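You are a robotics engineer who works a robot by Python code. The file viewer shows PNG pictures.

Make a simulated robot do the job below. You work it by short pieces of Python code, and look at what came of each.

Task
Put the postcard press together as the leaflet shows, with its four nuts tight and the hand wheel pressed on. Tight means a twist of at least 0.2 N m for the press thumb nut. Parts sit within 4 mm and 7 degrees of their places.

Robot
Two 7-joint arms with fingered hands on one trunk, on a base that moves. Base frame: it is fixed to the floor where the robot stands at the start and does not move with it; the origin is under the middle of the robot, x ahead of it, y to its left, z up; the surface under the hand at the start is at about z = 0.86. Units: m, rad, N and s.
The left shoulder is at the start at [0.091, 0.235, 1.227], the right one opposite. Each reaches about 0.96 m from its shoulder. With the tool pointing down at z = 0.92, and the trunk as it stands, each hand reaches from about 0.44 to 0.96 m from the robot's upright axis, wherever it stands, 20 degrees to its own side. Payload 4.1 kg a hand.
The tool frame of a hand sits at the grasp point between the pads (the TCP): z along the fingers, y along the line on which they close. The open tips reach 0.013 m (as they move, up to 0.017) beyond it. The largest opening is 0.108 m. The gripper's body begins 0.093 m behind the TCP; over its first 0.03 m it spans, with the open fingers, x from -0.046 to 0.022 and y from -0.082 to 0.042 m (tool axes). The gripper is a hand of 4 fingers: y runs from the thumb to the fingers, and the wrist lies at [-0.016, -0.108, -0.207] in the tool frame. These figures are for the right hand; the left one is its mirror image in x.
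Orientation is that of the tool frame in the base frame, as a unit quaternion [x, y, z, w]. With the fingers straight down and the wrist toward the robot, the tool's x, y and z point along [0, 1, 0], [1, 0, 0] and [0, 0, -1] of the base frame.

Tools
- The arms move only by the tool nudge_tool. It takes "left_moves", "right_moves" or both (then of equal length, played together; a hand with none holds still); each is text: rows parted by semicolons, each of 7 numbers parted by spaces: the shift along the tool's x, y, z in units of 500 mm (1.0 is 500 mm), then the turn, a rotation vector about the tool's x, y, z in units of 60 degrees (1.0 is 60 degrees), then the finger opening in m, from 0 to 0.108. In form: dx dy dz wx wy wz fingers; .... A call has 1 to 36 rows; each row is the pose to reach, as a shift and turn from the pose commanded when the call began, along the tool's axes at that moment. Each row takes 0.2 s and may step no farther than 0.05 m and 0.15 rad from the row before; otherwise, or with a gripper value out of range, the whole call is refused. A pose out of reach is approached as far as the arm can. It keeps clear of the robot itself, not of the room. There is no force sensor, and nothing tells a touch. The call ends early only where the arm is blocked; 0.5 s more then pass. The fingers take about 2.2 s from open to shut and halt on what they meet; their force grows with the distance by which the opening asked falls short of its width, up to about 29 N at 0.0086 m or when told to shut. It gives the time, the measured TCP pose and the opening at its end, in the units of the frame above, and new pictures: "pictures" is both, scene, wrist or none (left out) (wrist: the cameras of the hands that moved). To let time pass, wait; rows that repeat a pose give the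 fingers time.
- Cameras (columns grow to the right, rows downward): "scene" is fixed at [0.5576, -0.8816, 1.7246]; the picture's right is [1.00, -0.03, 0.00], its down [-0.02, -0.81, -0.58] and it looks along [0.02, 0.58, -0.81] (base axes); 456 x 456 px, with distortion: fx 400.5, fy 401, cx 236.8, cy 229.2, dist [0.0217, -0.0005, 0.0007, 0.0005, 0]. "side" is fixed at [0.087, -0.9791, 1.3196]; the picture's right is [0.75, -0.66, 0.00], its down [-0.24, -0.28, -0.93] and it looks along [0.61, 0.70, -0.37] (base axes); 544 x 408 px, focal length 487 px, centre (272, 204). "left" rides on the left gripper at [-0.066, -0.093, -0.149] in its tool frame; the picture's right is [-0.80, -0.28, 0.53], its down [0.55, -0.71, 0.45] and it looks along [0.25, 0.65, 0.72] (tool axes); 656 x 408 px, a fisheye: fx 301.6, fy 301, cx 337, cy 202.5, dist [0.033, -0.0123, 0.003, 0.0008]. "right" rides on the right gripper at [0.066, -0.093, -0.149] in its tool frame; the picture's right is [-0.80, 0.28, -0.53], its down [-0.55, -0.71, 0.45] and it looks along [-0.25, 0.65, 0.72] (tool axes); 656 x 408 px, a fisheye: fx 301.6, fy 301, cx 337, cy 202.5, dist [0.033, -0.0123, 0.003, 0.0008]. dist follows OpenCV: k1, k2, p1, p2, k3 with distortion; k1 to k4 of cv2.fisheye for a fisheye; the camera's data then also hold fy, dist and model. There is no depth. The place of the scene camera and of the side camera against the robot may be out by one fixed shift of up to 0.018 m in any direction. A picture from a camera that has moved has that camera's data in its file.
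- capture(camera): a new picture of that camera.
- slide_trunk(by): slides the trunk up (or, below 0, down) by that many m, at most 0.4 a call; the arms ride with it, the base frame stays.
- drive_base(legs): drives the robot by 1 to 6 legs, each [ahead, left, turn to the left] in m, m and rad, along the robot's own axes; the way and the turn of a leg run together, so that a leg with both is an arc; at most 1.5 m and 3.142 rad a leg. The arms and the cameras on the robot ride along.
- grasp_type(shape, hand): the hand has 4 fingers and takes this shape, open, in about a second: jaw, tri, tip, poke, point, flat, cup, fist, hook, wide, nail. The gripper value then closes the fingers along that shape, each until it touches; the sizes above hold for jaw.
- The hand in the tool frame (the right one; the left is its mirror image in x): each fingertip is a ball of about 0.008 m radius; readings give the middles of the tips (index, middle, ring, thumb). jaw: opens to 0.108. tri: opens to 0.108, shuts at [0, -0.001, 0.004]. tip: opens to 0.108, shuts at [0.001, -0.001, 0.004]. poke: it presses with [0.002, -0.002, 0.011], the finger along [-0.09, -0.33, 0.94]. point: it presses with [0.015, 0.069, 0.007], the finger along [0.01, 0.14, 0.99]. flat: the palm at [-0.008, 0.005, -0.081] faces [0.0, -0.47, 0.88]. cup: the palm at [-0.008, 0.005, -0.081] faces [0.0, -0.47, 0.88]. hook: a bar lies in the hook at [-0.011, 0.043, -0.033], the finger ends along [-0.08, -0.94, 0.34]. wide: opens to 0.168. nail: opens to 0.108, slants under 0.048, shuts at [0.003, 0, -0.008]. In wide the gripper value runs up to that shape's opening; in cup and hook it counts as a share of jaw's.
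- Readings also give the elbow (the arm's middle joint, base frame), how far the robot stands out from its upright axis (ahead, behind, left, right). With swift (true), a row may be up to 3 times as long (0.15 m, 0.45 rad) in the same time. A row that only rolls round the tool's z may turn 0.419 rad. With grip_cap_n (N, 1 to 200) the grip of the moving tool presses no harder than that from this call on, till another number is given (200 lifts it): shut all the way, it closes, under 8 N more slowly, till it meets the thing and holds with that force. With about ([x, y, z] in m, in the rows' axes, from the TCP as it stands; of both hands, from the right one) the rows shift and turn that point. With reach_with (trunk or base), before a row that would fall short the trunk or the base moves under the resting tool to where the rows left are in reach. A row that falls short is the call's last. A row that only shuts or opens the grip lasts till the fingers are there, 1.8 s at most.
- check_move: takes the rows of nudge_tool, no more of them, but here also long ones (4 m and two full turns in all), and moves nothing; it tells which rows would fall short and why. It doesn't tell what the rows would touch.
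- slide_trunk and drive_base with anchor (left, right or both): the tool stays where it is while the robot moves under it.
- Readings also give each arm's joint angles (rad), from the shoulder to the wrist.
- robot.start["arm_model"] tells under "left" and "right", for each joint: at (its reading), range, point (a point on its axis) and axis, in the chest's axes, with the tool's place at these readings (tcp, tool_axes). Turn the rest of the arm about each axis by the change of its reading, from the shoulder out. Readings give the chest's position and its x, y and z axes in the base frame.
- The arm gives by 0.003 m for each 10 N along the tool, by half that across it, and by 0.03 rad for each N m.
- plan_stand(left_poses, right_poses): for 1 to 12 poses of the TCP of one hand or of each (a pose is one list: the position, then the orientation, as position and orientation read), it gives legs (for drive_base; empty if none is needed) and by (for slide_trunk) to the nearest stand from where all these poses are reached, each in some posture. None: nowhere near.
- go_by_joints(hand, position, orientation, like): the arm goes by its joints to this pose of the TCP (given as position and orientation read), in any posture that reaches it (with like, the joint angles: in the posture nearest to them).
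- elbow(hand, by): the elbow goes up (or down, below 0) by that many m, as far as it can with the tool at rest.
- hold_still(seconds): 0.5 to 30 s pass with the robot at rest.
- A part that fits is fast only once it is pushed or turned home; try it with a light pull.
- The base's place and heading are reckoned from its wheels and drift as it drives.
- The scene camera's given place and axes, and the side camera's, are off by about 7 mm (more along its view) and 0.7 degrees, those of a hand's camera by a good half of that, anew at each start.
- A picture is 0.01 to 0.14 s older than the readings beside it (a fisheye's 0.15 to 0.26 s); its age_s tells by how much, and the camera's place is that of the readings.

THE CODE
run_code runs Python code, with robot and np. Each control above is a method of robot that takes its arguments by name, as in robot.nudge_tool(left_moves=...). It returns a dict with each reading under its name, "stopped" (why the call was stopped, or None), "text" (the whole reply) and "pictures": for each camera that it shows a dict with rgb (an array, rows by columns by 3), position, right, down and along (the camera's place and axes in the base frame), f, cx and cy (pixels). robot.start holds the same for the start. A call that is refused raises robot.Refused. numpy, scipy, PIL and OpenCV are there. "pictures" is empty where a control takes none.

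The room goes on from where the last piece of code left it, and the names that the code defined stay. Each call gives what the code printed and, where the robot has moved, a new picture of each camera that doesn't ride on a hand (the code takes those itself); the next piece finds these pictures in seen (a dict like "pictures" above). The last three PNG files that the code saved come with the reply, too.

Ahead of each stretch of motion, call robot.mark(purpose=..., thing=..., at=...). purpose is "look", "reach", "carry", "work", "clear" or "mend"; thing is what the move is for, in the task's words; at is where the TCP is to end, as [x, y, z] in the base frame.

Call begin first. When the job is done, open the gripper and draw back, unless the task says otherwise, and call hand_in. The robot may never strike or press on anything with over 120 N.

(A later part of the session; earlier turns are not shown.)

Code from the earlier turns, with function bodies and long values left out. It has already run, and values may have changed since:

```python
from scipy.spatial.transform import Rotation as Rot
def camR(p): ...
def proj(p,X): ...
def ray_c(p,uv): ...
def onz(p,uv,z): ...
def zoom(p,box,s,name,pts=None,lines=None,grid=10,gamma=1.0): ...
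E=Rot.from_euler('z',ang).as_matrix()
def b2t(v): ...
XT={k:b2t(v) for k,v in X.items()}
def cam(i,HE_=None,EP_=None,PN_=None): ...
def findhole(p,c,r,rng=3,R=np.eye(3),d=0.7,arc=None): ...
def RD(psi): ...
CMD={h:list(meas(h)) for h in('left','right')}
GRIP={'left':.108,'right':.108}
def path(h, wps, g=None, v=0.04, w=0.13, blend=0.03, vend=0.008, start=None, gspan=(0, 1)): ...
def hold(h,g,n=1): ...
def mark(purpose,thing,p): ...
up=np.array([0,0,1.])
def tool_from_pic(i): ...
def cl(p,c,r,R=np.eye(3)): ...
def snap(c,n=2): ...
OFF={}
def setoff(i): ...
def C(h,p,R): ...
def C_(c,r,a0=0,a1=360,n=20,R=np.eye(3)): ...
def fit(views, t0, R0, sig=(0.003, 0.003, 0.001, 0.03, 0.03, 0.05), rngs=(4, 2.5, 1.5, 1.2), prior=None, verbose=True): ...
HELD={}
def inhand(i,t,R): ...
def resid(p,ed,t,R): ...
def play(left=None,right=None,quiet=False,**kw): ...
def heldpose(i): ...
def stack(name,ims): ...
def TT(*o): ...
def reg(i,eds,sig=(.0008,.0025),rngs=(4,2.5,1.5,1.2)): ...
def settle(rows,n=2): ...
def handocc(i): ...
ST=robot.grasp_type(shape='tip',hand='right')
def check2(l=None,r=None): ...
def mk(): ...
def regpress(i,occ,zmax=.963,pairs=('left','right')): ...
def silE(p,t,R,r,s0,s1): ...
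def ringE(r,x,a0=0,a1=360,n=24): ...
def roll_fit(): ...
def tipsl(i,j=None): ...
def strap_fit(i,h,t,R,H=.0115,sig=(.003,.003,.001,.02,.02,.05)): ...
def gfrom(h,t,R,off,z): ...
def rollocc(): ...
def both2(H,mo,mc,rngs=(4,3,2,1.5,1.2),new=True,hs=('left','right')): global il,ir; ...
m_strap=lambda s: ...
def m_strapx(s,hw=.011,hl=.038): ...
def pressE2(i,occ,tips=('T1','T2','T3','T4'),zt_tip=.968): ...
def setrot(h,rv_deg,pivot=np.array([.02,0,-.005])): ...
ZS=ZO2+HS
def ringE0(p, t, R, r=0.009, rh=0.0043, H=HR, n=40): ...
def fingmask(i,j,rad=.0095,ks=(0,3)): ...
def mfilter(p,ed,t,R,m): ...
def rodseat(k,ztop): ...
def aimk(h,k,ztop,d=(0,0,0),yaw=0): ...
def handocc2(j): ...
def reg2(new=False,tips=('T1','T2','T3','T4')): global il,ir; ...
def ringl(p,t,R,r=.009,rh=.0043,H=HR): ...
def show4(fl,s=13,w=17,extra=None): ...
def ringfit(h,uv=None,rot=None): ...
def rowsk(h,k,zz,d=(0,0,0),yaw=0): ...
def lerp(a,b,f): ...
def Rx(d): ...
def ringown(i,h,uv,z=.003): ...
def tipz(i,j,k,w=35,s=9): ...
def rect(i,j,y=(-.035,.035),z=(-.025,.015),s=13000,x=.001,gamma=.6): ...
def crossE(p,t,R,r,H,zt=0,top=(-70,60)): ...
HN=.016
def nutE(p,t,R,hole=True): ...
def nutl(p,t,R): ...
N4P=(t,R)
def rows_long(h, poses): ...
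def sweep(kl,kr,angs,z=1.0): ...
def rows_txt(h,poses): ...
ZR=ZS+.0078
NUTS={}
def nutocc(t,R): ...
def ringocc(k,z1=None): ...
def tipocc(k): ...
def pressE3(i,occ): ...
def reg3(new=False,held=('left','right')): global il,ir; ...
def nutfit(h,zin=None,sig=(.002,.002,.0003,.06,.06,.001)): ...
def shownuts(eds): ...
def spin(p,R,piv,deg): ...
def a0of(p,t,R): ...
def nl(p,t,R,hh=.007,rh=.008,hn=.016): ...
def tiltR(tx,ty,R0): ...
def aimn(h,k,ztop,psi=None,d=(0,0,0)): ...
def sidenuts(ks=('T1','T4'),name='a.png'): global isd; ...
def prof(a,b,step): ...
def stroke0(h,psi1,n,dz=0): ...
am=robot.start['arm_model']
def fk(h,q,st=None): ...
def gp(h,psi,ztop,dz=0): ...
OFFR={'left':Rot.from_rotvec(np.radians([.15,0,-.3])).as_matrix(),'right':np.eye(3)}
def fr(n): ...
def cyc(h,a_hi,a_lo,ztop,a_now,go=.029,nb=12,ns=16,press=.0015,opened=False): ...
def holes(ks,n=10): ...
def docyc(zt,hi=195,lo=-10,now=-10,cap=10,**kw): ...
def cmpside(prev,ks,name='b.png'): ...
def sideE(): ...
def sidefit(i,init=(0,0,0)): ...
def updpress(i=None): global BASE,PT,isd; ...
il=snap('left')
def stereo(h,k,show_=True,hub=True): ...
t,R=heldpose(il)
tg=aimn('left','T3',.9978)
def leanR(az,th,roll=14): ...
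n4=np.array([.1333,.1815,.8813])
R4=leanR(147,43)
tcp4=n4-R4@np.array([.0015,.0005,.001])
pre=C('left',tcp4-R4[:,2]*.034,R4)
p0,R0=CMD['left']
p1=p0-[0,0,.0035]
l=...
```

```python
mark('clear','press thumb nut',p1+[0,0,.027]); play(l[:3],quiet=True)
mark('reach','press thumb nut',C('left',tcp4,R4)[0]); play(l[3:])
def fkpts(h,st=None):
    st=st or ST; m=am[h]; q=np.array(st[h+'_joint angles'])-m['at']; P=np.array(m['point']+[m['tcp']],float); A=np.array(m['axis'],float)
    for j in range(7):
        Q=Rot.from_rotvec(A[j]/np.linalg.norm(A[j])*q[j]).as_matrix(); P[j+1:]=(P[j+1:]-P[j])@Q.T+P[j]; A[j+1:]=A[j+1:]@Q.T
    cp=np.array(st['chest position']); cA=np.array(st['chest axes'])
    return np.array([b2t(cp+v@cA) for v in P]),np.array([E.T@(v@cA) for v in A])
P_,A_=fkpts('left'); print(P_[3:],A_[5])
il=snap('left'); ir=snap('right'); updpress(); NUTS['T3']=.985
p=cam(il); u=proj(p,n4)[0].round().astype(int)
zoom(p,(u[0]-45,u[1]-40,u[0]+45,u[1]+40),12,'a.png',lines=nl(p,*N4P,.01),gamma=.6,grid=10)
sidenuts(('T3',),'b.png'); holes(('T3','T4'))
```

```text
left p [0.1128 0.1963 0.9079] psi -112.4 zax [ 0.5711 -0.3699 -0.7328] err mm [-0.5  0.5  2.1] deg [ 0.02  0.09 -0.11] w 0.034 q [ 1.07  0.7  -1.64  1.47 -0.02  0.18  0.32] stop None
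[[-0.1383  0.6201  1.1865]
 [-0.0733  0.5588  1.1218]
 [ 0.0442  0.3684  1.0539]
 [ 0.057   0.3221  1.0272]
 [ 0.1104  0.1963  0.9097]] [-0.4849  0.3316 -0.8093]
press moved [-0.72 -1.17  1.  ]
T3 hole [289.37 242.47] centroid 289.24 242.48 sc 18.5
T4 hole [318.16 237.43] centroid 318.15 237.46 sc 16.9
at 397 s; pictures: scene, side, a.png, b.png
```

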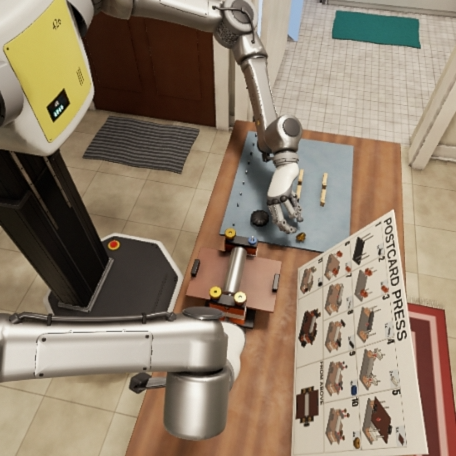

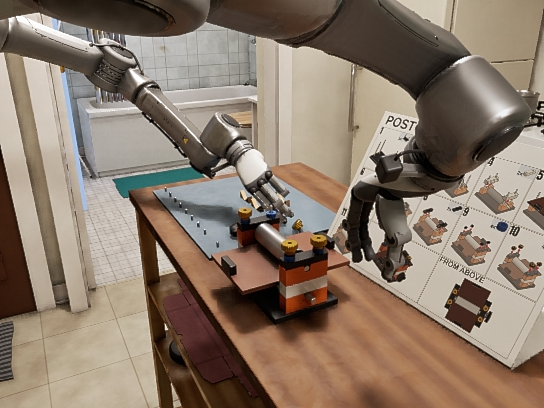

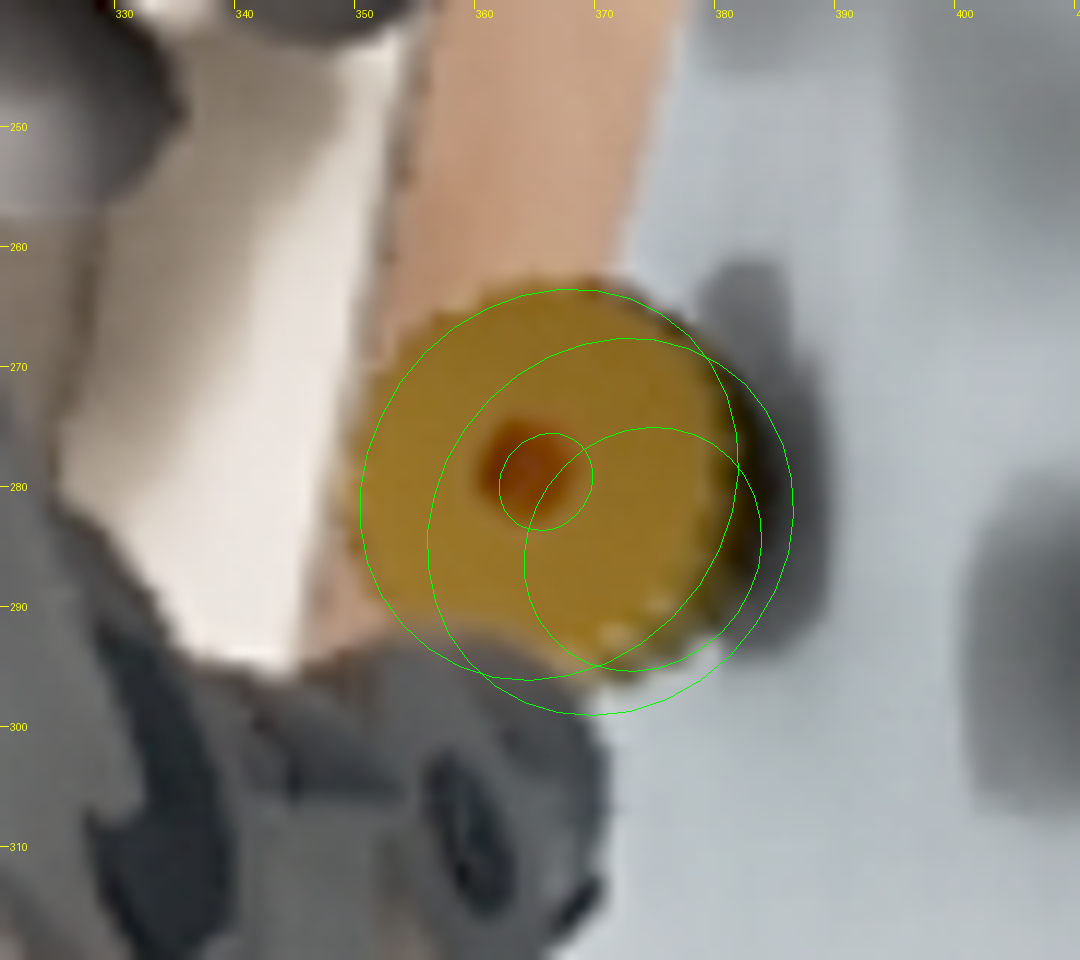

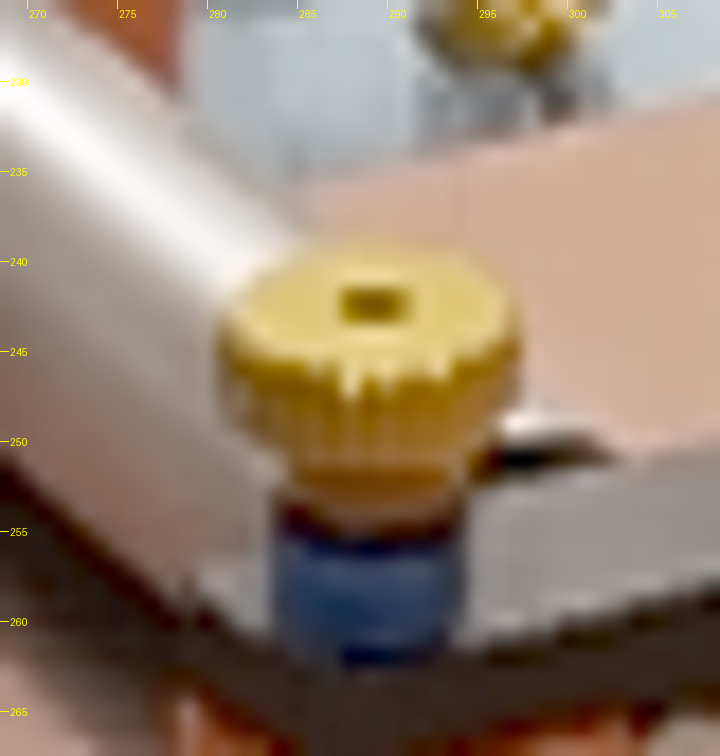

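```python
pl=cam(il); t,R=N4P; uv,sc,_=findhole(pl,t,.003,4,R); print(uv)
eds=reg3(False,held=()) if False else None
occ=[handocc(il)]; reg(ir,pressE3(ir,occ)); pr=cam(ir)
d=np.ravel(onz(pl,uv,.87))-pl['position']; d/=np.linalg.norm(d); t1=pl['position']+d*((t-pl['position'])@d); print(t1)
for th in (47,56):
    R_=leanR(147,th,0)@np.diag([1.,-1,-1]); eL=mfilter(pl,nutE(pl,t1,R_),t1,R_,fingmask(il,il,.008,ks=(3,)))
    tt,RR=fit([(pl,eL)],t1,R_,sig=(.001,.001,.001,.15,.15,.15),rngs=(2,1.5,1.2,1.2),verbose=False); a=RR[:,2]
    print(tt,'az %.1f tilt %.1f'%(np.degrees(np.arctan2(a[1],a[0])),np.degrees(np.arccos(a[2]))),resid(pl,eL,tt,RR))
isc=snap('scene',6); isd=snap('side',6); ims=[]
for i,s,m in((il,9,26),(ir,20,12),(isd,20,12),(isc,20,12)):
    p=cam(i); u=proj(p,tt)[0].round().astype(int); ims.append(zoom(p,(u[0]-m,u[1]-m,u[0]+m,u[1]+m),s,None,lines=nl(p,tt,RR,.01,.0075),gamma=.6,grid=10))
stack('a.png',ims)
```

```text
[364.1725 278.7475]
reg ri92 [-1.25  0.88  1.68  0.1  -1.99 -1.1 ] [0.75, 0.8, 0.1, 0.1, 0.1, -1.5, -0.25, 0.1, -0.7, 1.15, 0.1, 0.1, -0.4, -0.75, -0.2, -0.25, -0.2, -0.2, -0.2, 0.3, 0.5, 0.65, 0.5, 0.05, -0.55, 0.1, 0.6, 0.5]
[0.1331 0.1808 0.8825]
[0.133  0.1811 0.8826] az 138.6 tilt 47.4 [-0.2, 0.0, 0.0]
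[0.1329 0.181  0.8825] az 139.6 tilt 49.1 [-0.2, 0.0, 0.0]
at 397 s; pictures: a.png
```

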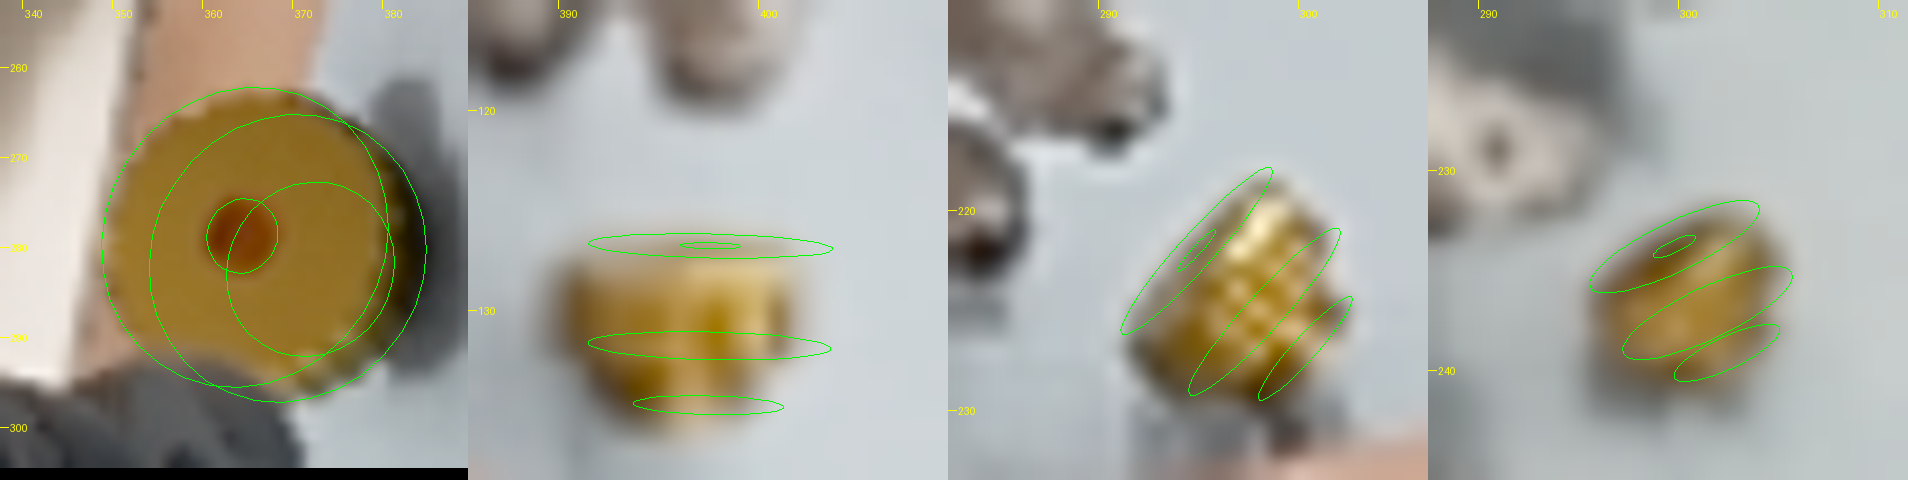

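```python
setoff(il); R4=leanR(142,44); n4=tt.copy(); R4n=leanR(142,49,0)@np.diag([1.,-1,-1])
tcp4=n4-R4@np.array([.0015,.001,.0012])+[0,0,.0007]; tg=C('left',tcp4,R4); print(tg[0]-CMD['left'][0])
l=settle(path('left',[(tg[0]-R4[:,2]*.018+[0,0,.001],tg[1]),tg],blend=.006,v=.012),2)
mark('reach','press thumb nut',tg[0]); play(l); print(ST['left_fingertips'])
il=snap('left'); isd=snap('side',4); ir=snap('right'); pl=cam(il); uv,sc,_=findhole(pl,n4,.003,5,R4n)
d=np.ravel(onz(pl,uv,.87))-pl['position']; d/=np.linalg.norm(d); t1=pl['position']+d*((n4-pl['position'])@d); print(uv,t1); inhand(il,t1,R4n)
ims=[]
for i,s,m in((il,8,42),(ir,17,20),(isd,17,20)):
    p=cam(i); u=proj(p,t1)[0].round().astype(int); ims.append(zoom(p,(u[0]-m,u[1]-m,u[0]+m,u[1]+m),s,None,lines=nl(p,t1,R4n,.01,.0075) if i==il else None,gamma=.6,grid=10))
stack('a.png',ims)
```

```text
le101 true [0.1122 0.1966 0.9057] cmd-true mm [ 1.2 -0.9  0.1] deg(tool) [ 0.04  0.27 -0.03]
[ 0.0194 -0.0138 -0.0229]
left p [0.1335 0.181  0.8843] psi -117.9 zax [ 0.5464 -0.4309 -0.7181] err mm [ 0.7 -0.9  1.4] deg [-0.11  0.28 -0.14] w 0.034 q [ 1.07  0.61 -1.66  1.26  0.    0.37  0.26] stop None
[[-0.0093, 0.0237, 0.0058], [0.0098, 0.0239, 0.0039], [0.027, -0.0084, -0.0604], [0.0015, -0.0249, 0.003]]
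[342.3954 266.1476] [0.1326 0.181  0.8822]
in tool [0.6 0.7 0.5] rot [  7.33  -0.79 165.78]
at 398 s; pictures: scene, side
```

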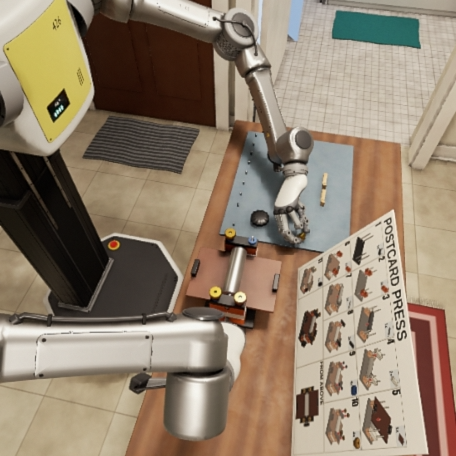

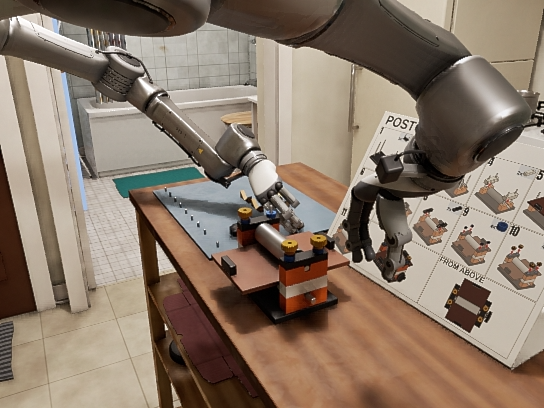

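```python
stack('c.png',ims); print([im.size for im in ims])
```

```text
[(672, 672), (680, 680), (680, 680)]
at 398 s; pictures: none, as the robot has not moved
```

```python
stack('a.png',[im.resize((600,600)) for im in ims])
```

```text
at 398 s; pictures: a.png
```

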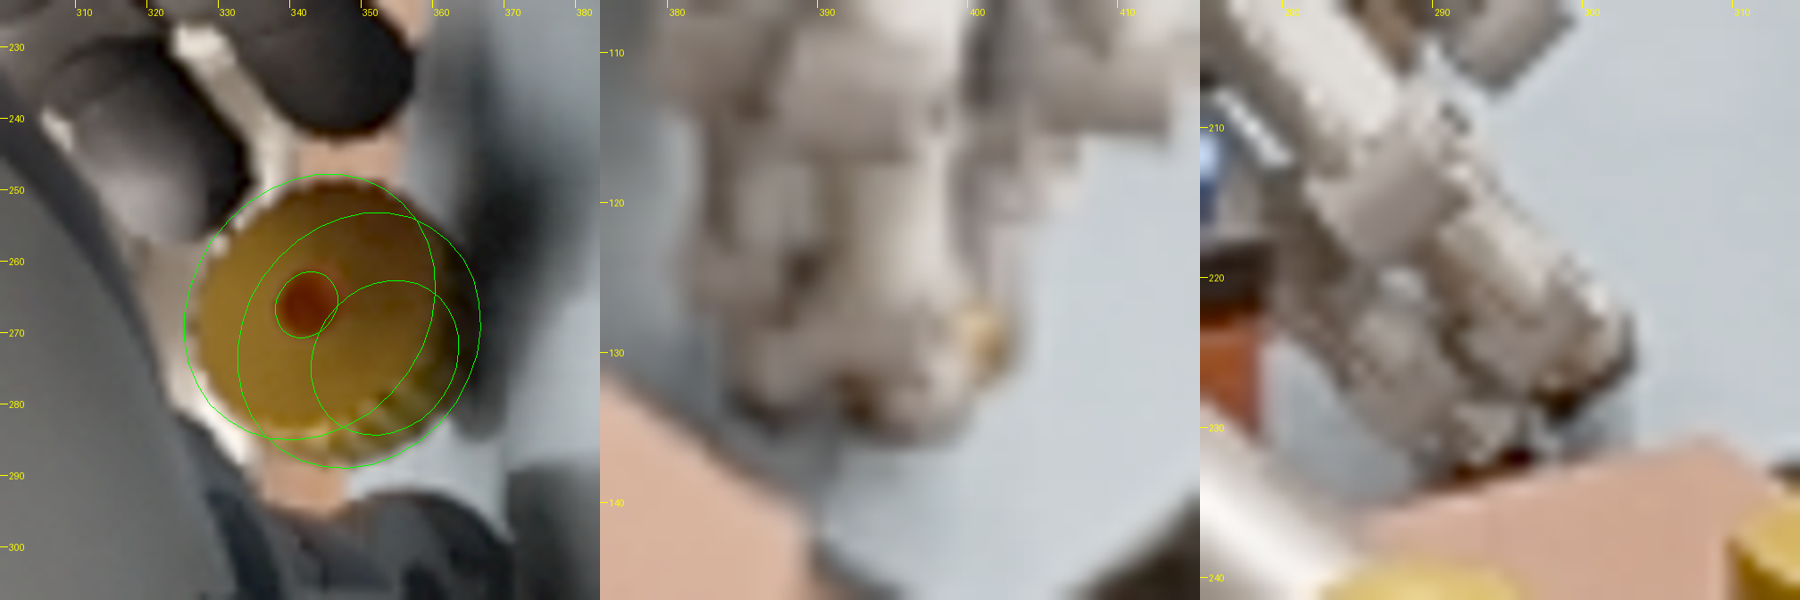

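```python
play(hold('left',0,3),grip_cap_n=8); print(ST['left_fingertips'])
p0,R0=CMD['left']; mark('carry','press thumb nut',np.r_[XT['T2'][:2],1.0])
il=snap('left'); pl=cam(il); t,R=heldpose(il); uv,sc,_=findhole(pl,t,.003,6,R); print(uv)
tp,tR=tool_from_pic(il); ray=tR.T@(np.ravel(onz(pl,uv,.87))-pl['position']); cpos=tR.T@(pl['position']-tp); t1=tp+tR@(cpos+ray*(.001-cpos[2])/ray[2])
eL=mfilter(pl,nutE(pl,t1,R),t1,R,fingmask(il,il,.008,ks=(3,))); tt,RR=fit([(pl,eL)],t1,R,sig=(.001,.001,.001,.15,.15,.15),rngs=(2,1.5,1.2,1.2),verbose=False); inhand(il,tt,RR); print('axis in tool',tR.T@RR[:,2])
u=uv.round().astype(int); zoom(pl,(u[0]-45,u[1]-45,u[0]+45,u[1]+45),10,'a.png',lines=nl(pl,tt,RR,.01),gamma=.55,grid=10)
```

```text
left p [0.1324 0.181  0.8846] psi -117.8 zax [ 0.5464 -0.4316 -0.7178] err mm [-0.4 -0.9  1.7] deg [-0.24  0.34 -0.04] w 0.0137 q [ 1.07  0.61 -1.66  1.26  0.    0.37  0.26] stop None
[[-0.0098, 0.0137, 0.0051], [0.0091, 0.0147, 0.0038], [0.0267, -0.0059, -0.0691], [0.001, -0.0179, 0.0036]]
[344.5954 267.6476]
in tool [-0.4 -0.6  1.1] rot [  9.67   0.17 165.82]
axis in tool [-0.1148 -0.012  -0.9933]
at 400 s; pictures: scene, side, a.png
```

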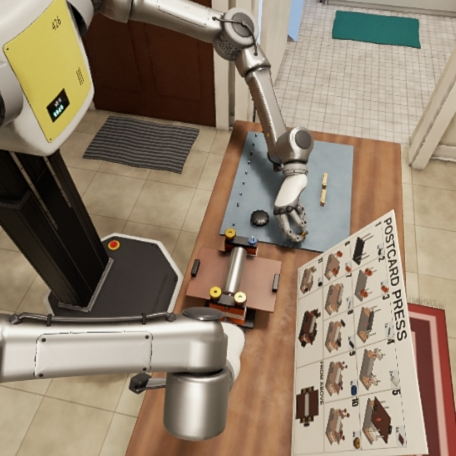

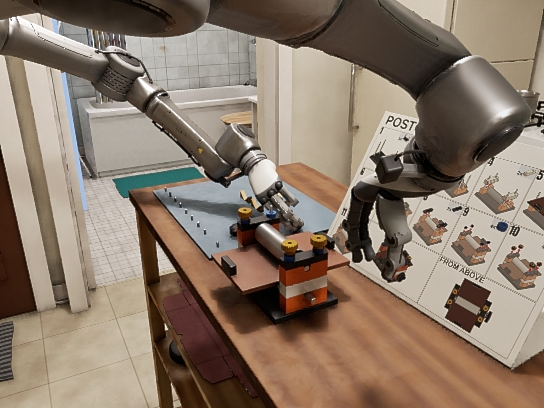

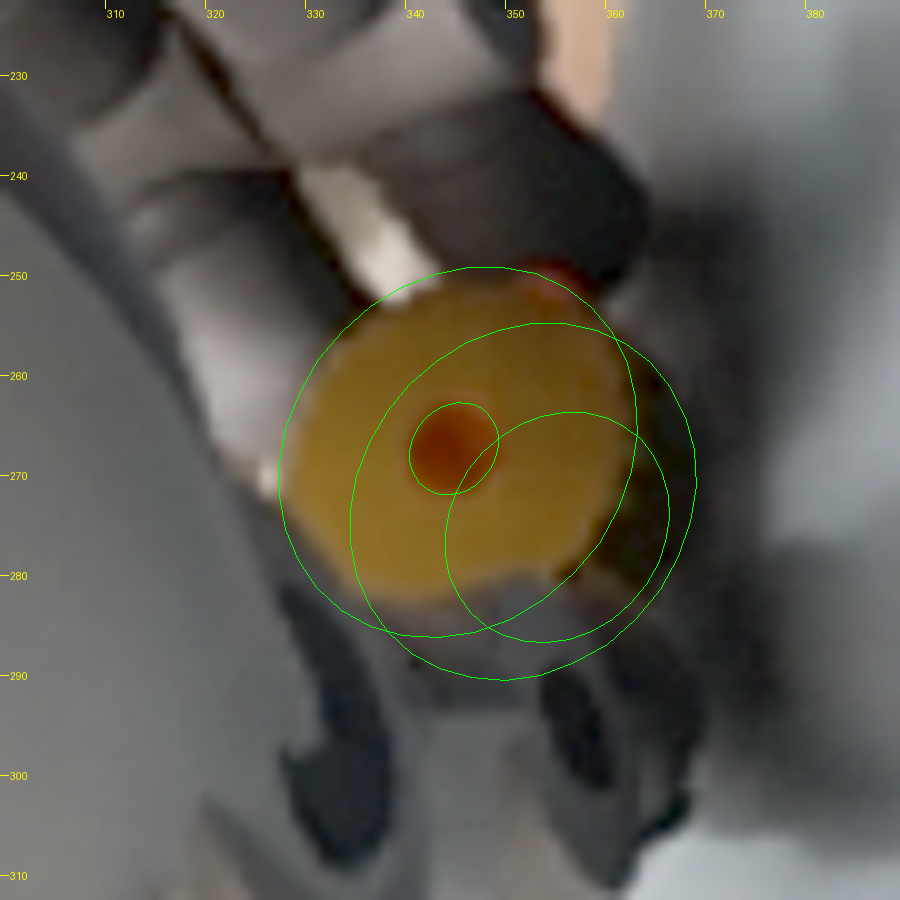

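```python
HELD['left']=(np.array([.0008,.0005,.003]),HELD['left'][1]); OFF['left']=(np.array([.001,.001,.0003]),OFFR['left'])
tg=aimn('left','T2',1.000,psi=8); p0,R0=CMD['left']
l=settle(path('left',[(p0+[-.004,.003,.035],None),(np.array([.095,.175,.985]),leanR(165,22,5)),(np.array([.055,.13,1.015]),RD(-50)),(np.r_[tg[0][:2]+[.003,.005],1.018],tg[1]),tg],blend=.012,v=.03,w=.14),2)
print(len(l))
if check2(l+[(tg[0]-[0,0,.014],tg[1],0)]):
    mark('carry','press thumb nut',tg[0]); play(l); print(ST['left_fingertips'])
    updpress(); eds=reg3(True,held=('left',)); stereo('left','T2'); sidenuts(('T2',))
```

```text
23
every row is in reach
left p [0.0228 0.0796 1.0051] psi 8.0 zax [-0.0012 -0.1152 -0.9933] err mm [ 1.1 -0.1  1.7] deg [ 0.01  0.13 -0.2 ] w 0.0134 q [ 1.73  0.32 -1.87  1.9   0.89 -1.25  2.38] stop None
[[-0.0098, 0.0137, 0.0051], [0.0103, 0.015, 0.0045], [0.0273, -0.0044, -0.0712], [0.0009, -0.019, 0.0041]]
press moved [-0.75 -1.1   1.02]
reg le104 [-0.02 -0.24 -1.74  0.5   0.15  2.86] [0.05, -0.3, 0.65, 0.6, -0.2, -0.2, -0.9, 0.05, -0.35, -0.35, 0.85, -0.3, -0.3, -0.2, -0.3, -0.7, 0.45, 0.7, 0.5, 0.2, 0.85, 0.8, -0.2, 0.0, 0.2]
le104 true [0.0216 0.0779 1.0046] cmd-true mm [ 0.1  1.7 -1.2] deg(tool) [-0.12  0.06 -0.38]
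reg ri94 [-1.24  0.5   1.31  1.92 -1.2  -0.87] [0.5, 0.3, 0.2, 0.2, 0.1, -1.3, -1.4, -0.4, -0.15, -0.05, -1.2, 0.1, 0.1, -0.4, -0.7, 0.0, -0.1, -0.2, -0.1, -0.05, 0.55, 0.3, 0.4, 0.3, 0.1, 0.0, 0.15, 0.4, 0.5]
ri94 true [ 0.0084 -0.2276  1.0188] cmd-true mm [1.6 2.6 1.2] deg(tool) [ 0.22 -0.43 -0.21]
Traceback (most recent call last):
  File "code194", line 7, in <module>
    updpress(); eds=reg3(True,held=('left',)); stereo('left','T2'); sidenuts(('T2',))
                                               ~~~~~~^^^^^^^^^^^^^
  File "code181", line 7, in stereo
    ul,_,_=findhole(pl,t,.003,3,R); t=np.ravel(onz(pl,ul,t[2])); ur,sc,_=findhole(pr,t,.003,3,R); t=TT((i,ul),(j,ur))
                                               ~~~^^^^^^^^^^^^
  File "code3", line 38, in onz
    d=ray(p,uv); t=(z-p['position'][2])/d[:,2]; return p['position']+d*t[:,None]
TypeError: 'numpy.ndarray' object is not callable
at 405 s; pictures: scene, side
```

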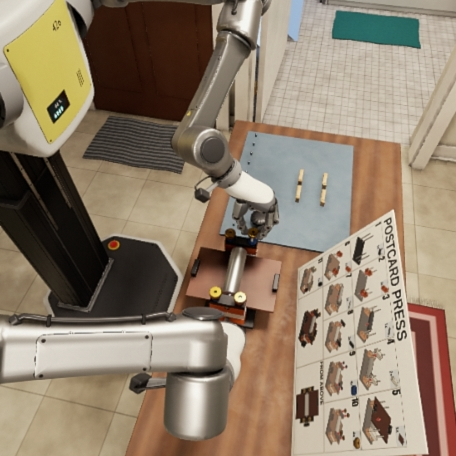

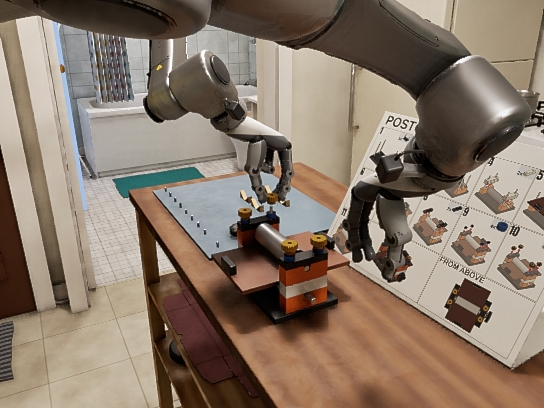

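```python
def ray(p,uv): return ray_c(p,uv)@camR(p).T
stereo('left','T2'); sidenuts(('T2',))
```

```text
[0.0216 0.0811 1.0002] [np.float64(0.13), np.float64(0.06)]
top 1.0002 top-rod [0.4 1.5] bottom-tip [0.2 3.2 3.6] tilt [ 0.5 -5.9] [-0.2, -0.1, -0.55] [-0.15, -0.1, 0.25, 0.1]
in tool [3.3 0.3 4. ] rot [ 18.43   0.33 165.17]
at 405 s; pictures: b.png, a.png
```

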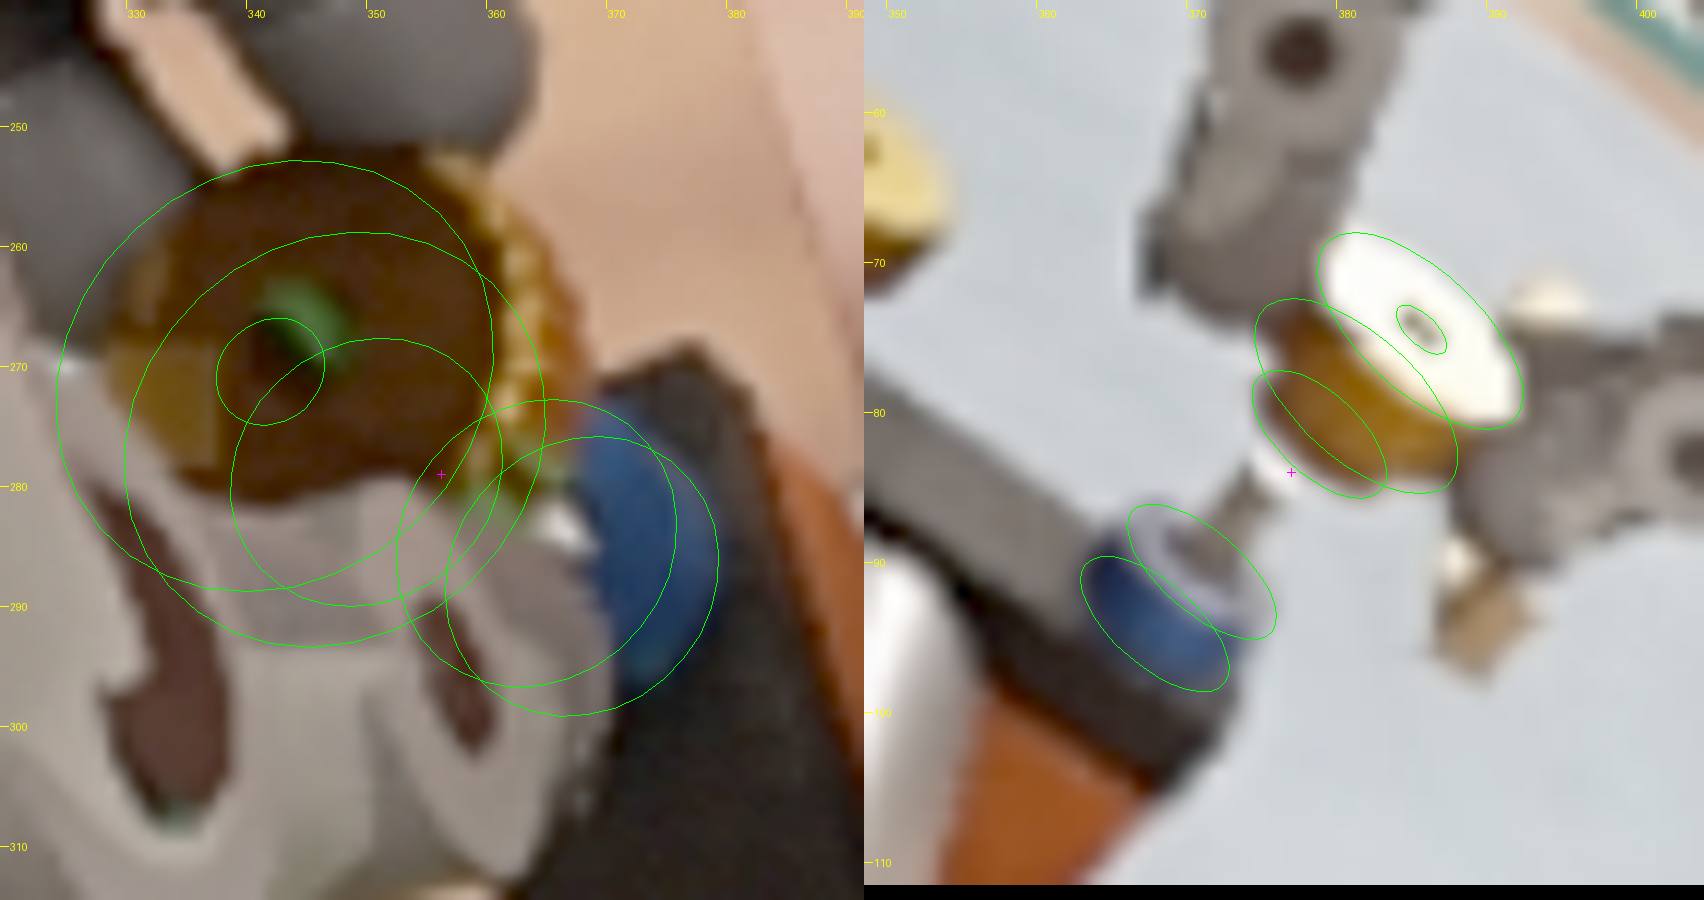

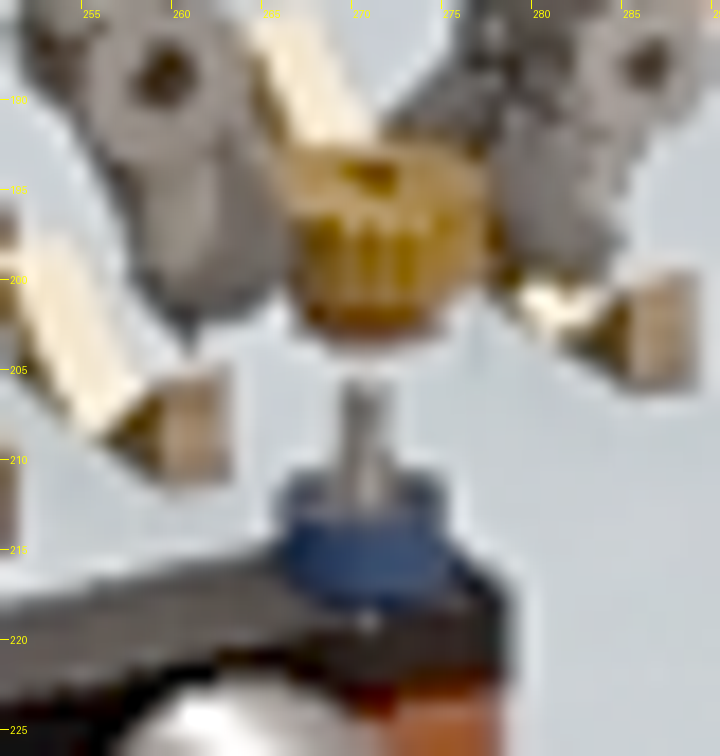

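```python
def stereo(h,k,show_=True,hub=True,ul=None):
    i,j=(il,ir) if h=='left' else (ir,il); pl=cam(i); pr=cam(j); t,R=heldpose(i); auto=ul is None
    if auto: ul,_,_=findhole(pl,t,.003,3,R)
    t=np.ravel(onz(pl,ul,t[2])); ur,sc,_=findhole(pr,t,.003,3,R); t=TT((i,ul),(j,ur))
    aL=a0of(pl,t,R); aR=a0of(pr,t,R)
    eL=mfilter(pl,nutE(pl,t,R,auto),t,R,fingmask(i,i,.008,ks=(3,)))
    eR=[C_([0,0,0],.0113,aR-80,aR+80,24),C_([0,0,-.0003],.0118,aR+100,aR+260,24),C_([0,0,0],.003,0,360,16)]+([C_([0,0,-HN+.0005],.008,aR-70,aR+70,20)] if hub else [])
    tt,RR=fit([(pl,eL),(pr,eR)],t,R,sig=(.0005,.0005,.0005,.07,.07,.001),rngs=(2,1.5,1.2,1.2),verbose=False)
    print('top',tt[2].round(4),'top-rod',((tt-XT[k])[:2]*1000).round(1),'bottom-tip',((tt-RR[:,2]*HN-XT[k])*1000).round(1),'tilt',np.degrees(RR[:2,2]).round(1),resid(pl,eL,tt,RR),resid(pr,eR,tt,RR))
    inhand(i,tt,RR); print('axis in tool',HELD[h][1][:,2])
    if show_:
        ims=[]
        for p,s,m in((pl,12,36),(pr,21,20)):
            u=proj(p,XT[k])[0].round().astype(int)
            ims.append(zoom(p,(u[0]-m,u[1]-m-3,u[0]+m,u[1]+m),s,None,gamma=.55,grid=10,lines=nl(p,tt,RR,.010)+[cl(p,np.r_[XT[k][:2],z],.009,np.eye(3)) for z in(ZR,ZS)],pts=proj(p,XT[k])))
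        stack('b.png',ims)
t,R=heldpose(il); inhand(il,t,tiltR(0,0,R))
stereo('left','T2',ul=np.array([344.8,267.9]))
```

```text
in tool [3.3 0.3 4. ] rot [  9.8   -0.2  165.81]
[0.0211 0.078  1.0016] [np.float64(0.68), np.float64(0.31)]
top 1.0015 top-rod [ 0.1 -1.4] bottom-tip [ 0.5 -0.1  4.9] tilt [-1.3 -4.9] [-0.4, 0.1] [-0.25, 0.1, 0.2, 0.15]
in tool [ 0.3 -0.4  3.1] rot [ 16.85  -2.24 165.2 ]
axis in tool [-0.1956 -0.0508 -0.9794]
at 405 s; pictures: b.png
```

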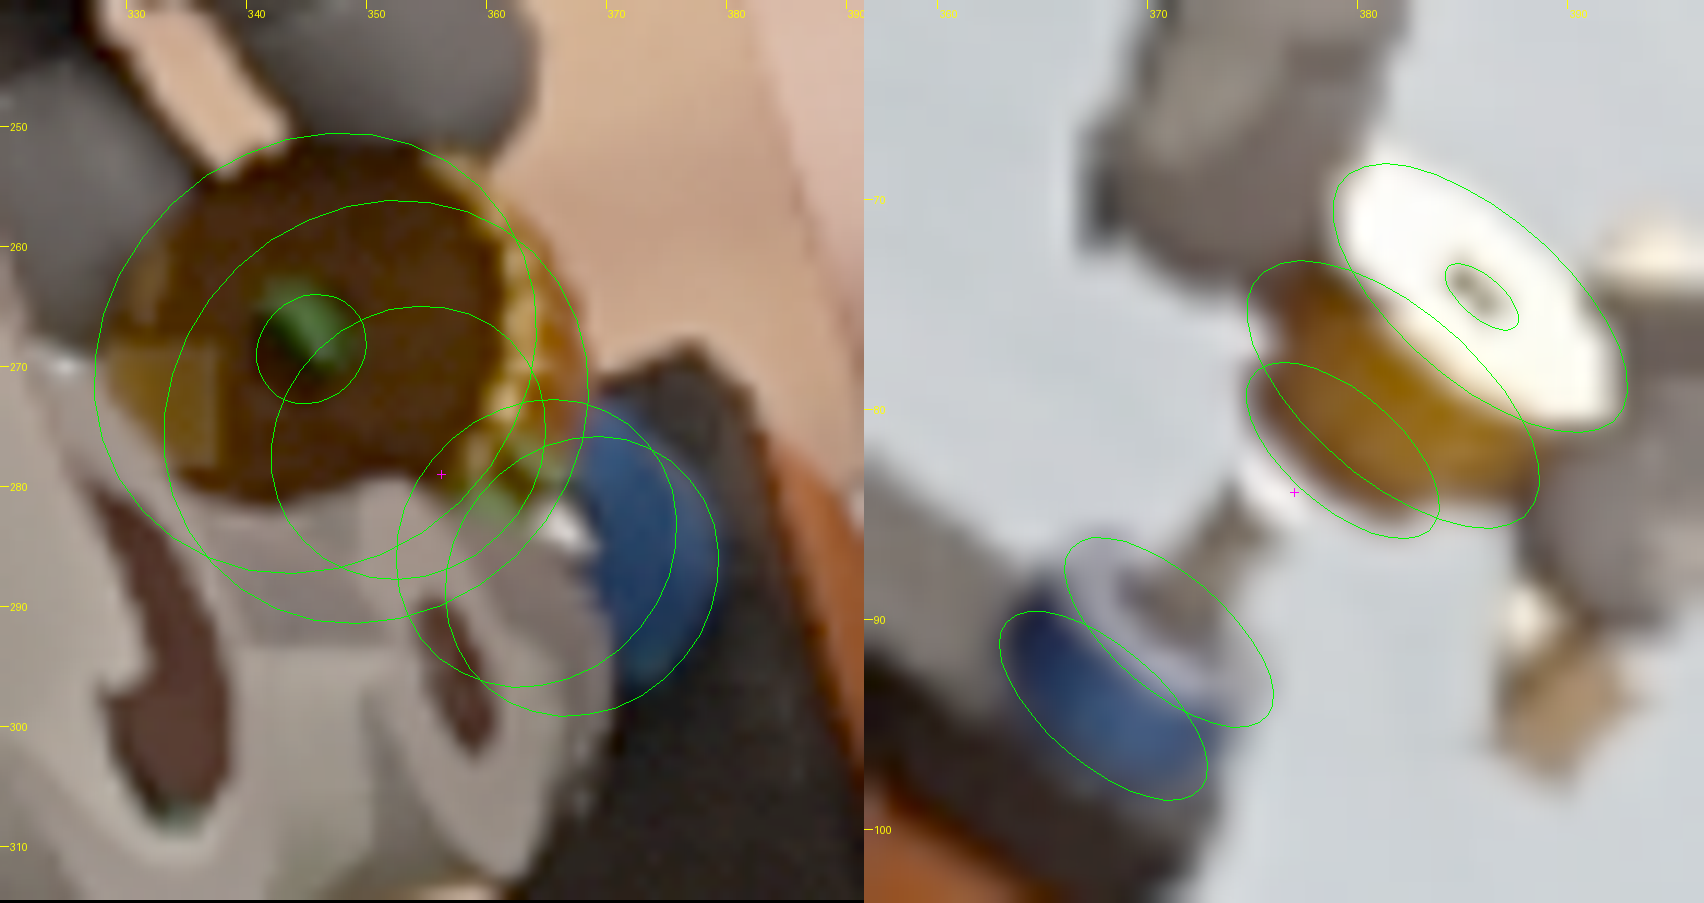

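```python
t,R=heldpose(il); inhand(il,t+[-.0002,0,0],tiltR(-.8,-3.8,R))
tg=aimn('left','T2',.9978); print(tg[0]-CMD['left'][0])
mark('carry','press thumb nut',tg[0]-[0,0,.012])
play([lerp((*CMD['left'],0),(*tg,0),.6)]+[(*tg,0)]*4)
eds=reg3(True,held=('left',)); stereo('left','T2',ul=np.array([344.8,267.9])); sidenuts(('T2',)); print(ST['left_fingertips'])
```

```text
in tool [ 0.4 -0.6  3.1] rot [ 15.29  -1.46 165.39]
[ 0.0001  0.0016 -0.0037]
left p [0.0211 0.0794 0.9999] psi 7.8 zax [-0.0125 -0.1772 -0.9841] err mm [-0.7 -1.9  0.2] deg [ 0.15 -0.04 -0.23] w 0.0139 q [ 1.69  0.35 -1.86  1.92  0.83 -1.22  2.41] stop None
reg le105 [ 0.67  1.05 -0.45 -2.07 -1.09  3.08] [0.3, -0.4, 0.5, 0.5, 0.0, -1.1, 0.0, -0.5, 1.35, 0.4, -0.35, -0.3, -0.2, -0.2, -0.15, 0.2, 0.7, 0.4, 0.4, 0.7, 0.75, 0.1, 0.1, -0.2]
le105 true [0.0211 0.0788 1.0006] cmd-true mm [ 0.7  2.4 -0.9] deg(tool) [-0.11 -0.22 -0.28]
reg ri95 [-1.28  0.72  0.89  1.23 -1.09 -1.33] [0.4, 0.3, 0.3, 0.3, 0.1, -1.2, -1.4, -0.4, -0.15, 0.2, -1.2, 0.15, 0.0, -0.4, -0.8, 0.0, -0.2, -0.2, 0.0, -0.2, 0.4, 0.3, 0.6, 0.1, 0.0, 0.4, -0.1, 0.35, 0.5]
ri95 true [ 0.0085 -0.2279  1.019 ] cmd-true mm [1.5 2.9 1. ] deg(tool) [ 0.18 -0.41 -0.2 ]
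[0.0204 0.0788 0.9974] [np.float64(1.14), np.float64(0.52)]
top 0.9971 top-rod [-0.7 -0.4] bottom-tip [-0.3 -0.3  0.4] tilt [-1.4 -0.4] [-0.5, 0.05] [-0.1, 0.2, 0.0, 0.25]
in tool [ 0.7 -0.7  3.4] rot [ 15.4   -3.48 165.23]
axis in tool [-0.1769 -0.0636 -0.9822]
[[-0.0094, 0.014, 0.0047], [0.0103, 0.015, 0.0045], [0.0273, -0.0044, -0.0712], [0.0013, -0.0184, 0.0031]]
at 406 s; pictures: scene, side, b.png, a.png
```

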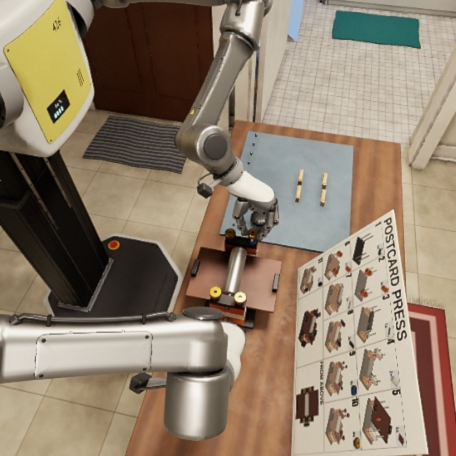

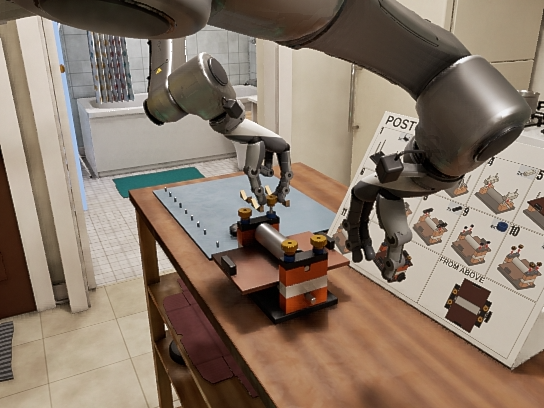

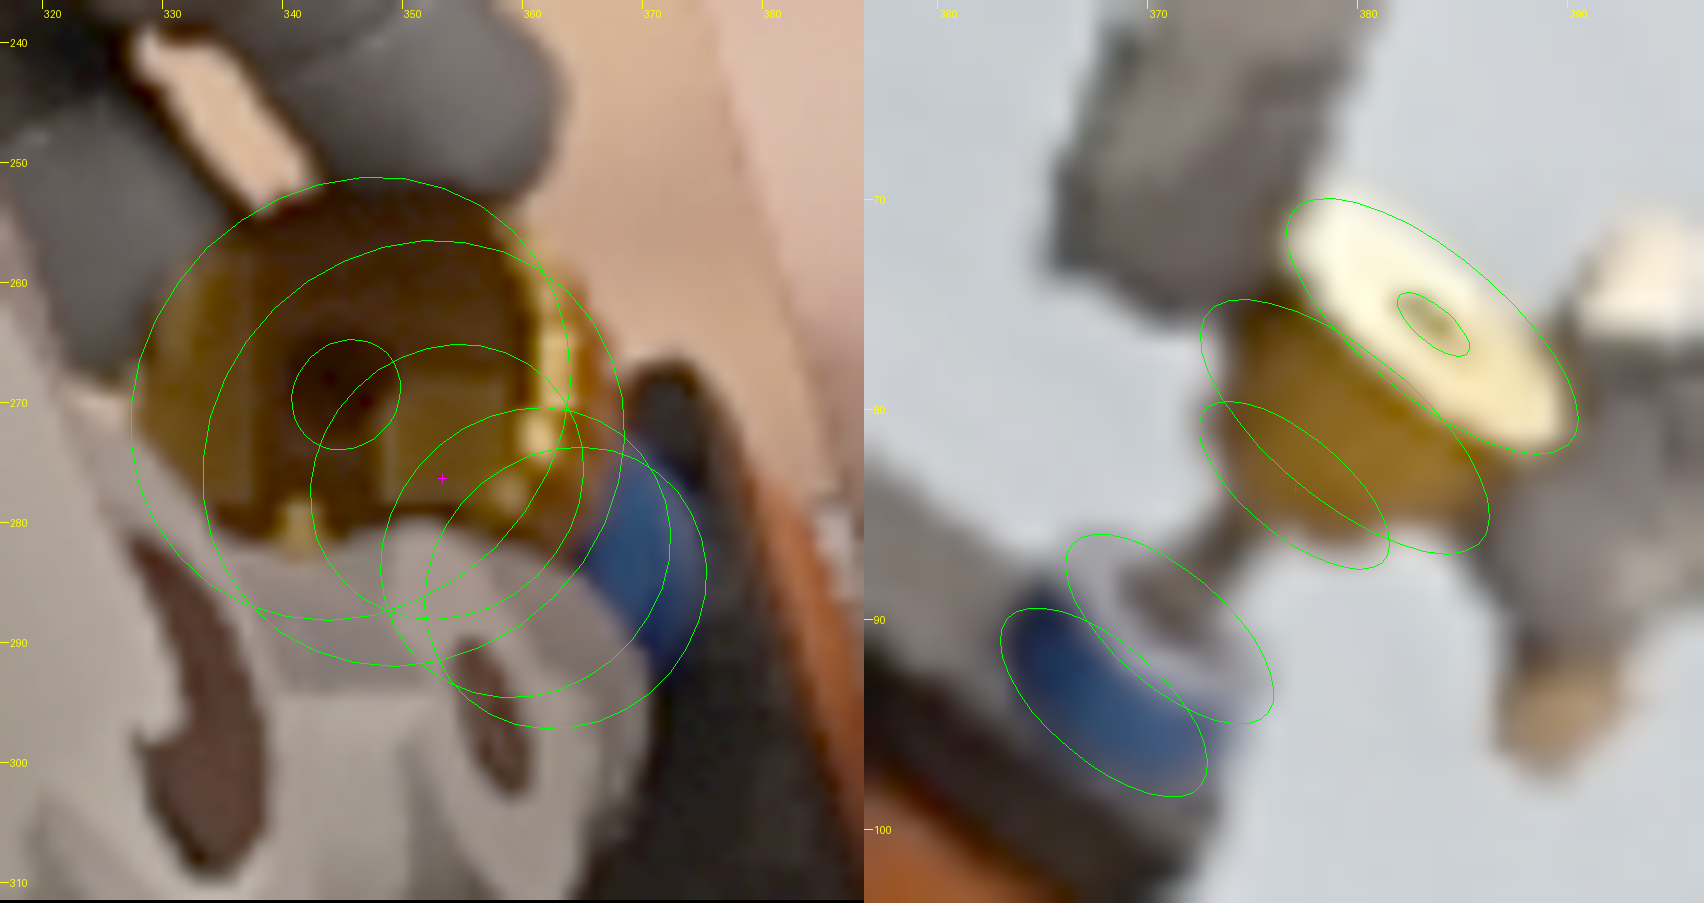

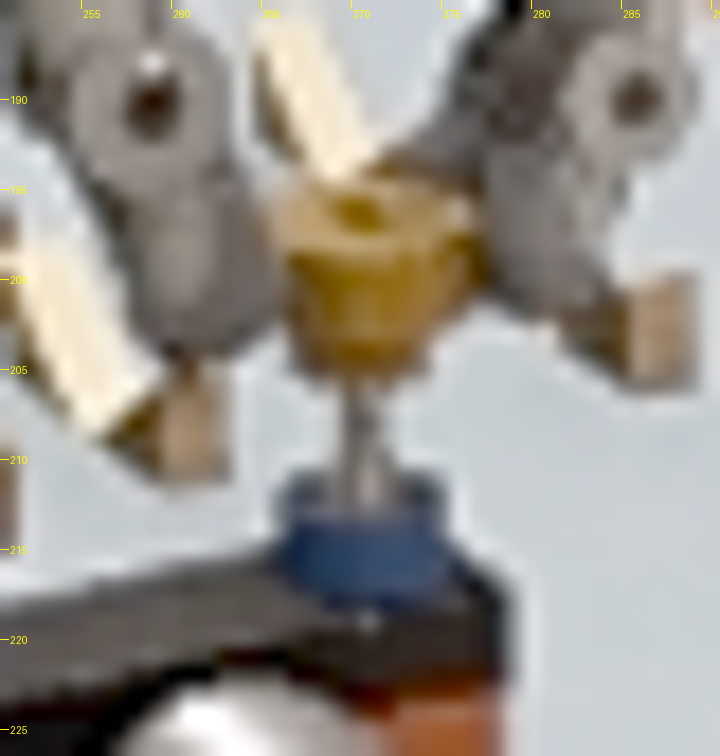

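```python
p0,R0=CMD['left']
play([(p0+[.0003,.0002,-d],R0,0) for d in (.001,.0025,.004,.006,.008,.009,.009,.009)])
eds=reg3(True,held=('left',)); stereo('left','T2',ul=np.array([344.8,268.2])); sidenuts(('T2',)); print(ST['left_fingertips'])
```

```text
left p [0.0205 0.0795 0.9921] psi 7.8 zax [-0.0125 -0.1772 -0.9841] err mm [-1.5 -2.   1.4] deg [ 0.15 -0.04 -0.23] w 0.013 q [ 1.68  0.35 -1.87  1.91  0.81 -1.22  2.41] stop None
reg le106 [ 1.33  1.16  0.16 -1.13  0.05  3.89] [-0.3, -0.15, 0.1, 0.1, -1.0, -0.05, -0.75, 1.3, 0.5, -0.2, -0.2, -0.1, -0.2, -0.7, 0.4, 0.7, 0.6, 0.4, 0.95, 0.8, -0.2, 0.1, 0.2]
le106 true [0.0212 0.08   0.9916] cmd-true mm [ 0.8  1.5 -0.9] deg(tool) [-0.02 -0.07 -0.36]
reg ri96 [-1.16  0.46  1.46  0.94 -1.95 -1.92] [0.55, 0.5, 0.0, -1.3, -1.6, -0.3, -0.05, 0.15, -1.5, 0.2, 0.1, -0.3, -0.65, 0.0, -0.15, -0.25, 0.0, -0.05, 0.3, 0.25, 0.95, 0.25, 0.05, -0.1, 0.2, 0.3]
ri96 true [ 0.0085 -0.2276  1.0186] cmd-true mm [1.5 2.6 1.4] deg(tool) [ 0.14 -0.41 -0.18]
[0.0205 0.0801 0.9883] [np.float64(0.97), np.float64(0.44)]
top 0.9879 top-rod [-0.2  0.8] bottom-tip [ 0.3  0.2 -8.7] tilt [-1.8  2.3] [-0.25, -0.2] [0.1, 0.35, -0.1, -0.05]
in tool [ 0.8 -0.4  3.6] rot [ 11.55  -3.93 165.5 ]
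axis in tool [-0.131  -0.0634 -0.9893]
[[-0.01, 0.0133, 0.0057], [0.0103, 0.0145, 0.0036], [0.0273, -0.0044, -0.0712], [0.0004, -0.0169, 0.0031]]
at 408 s; pictures: scene, side, b.png, a.png
```

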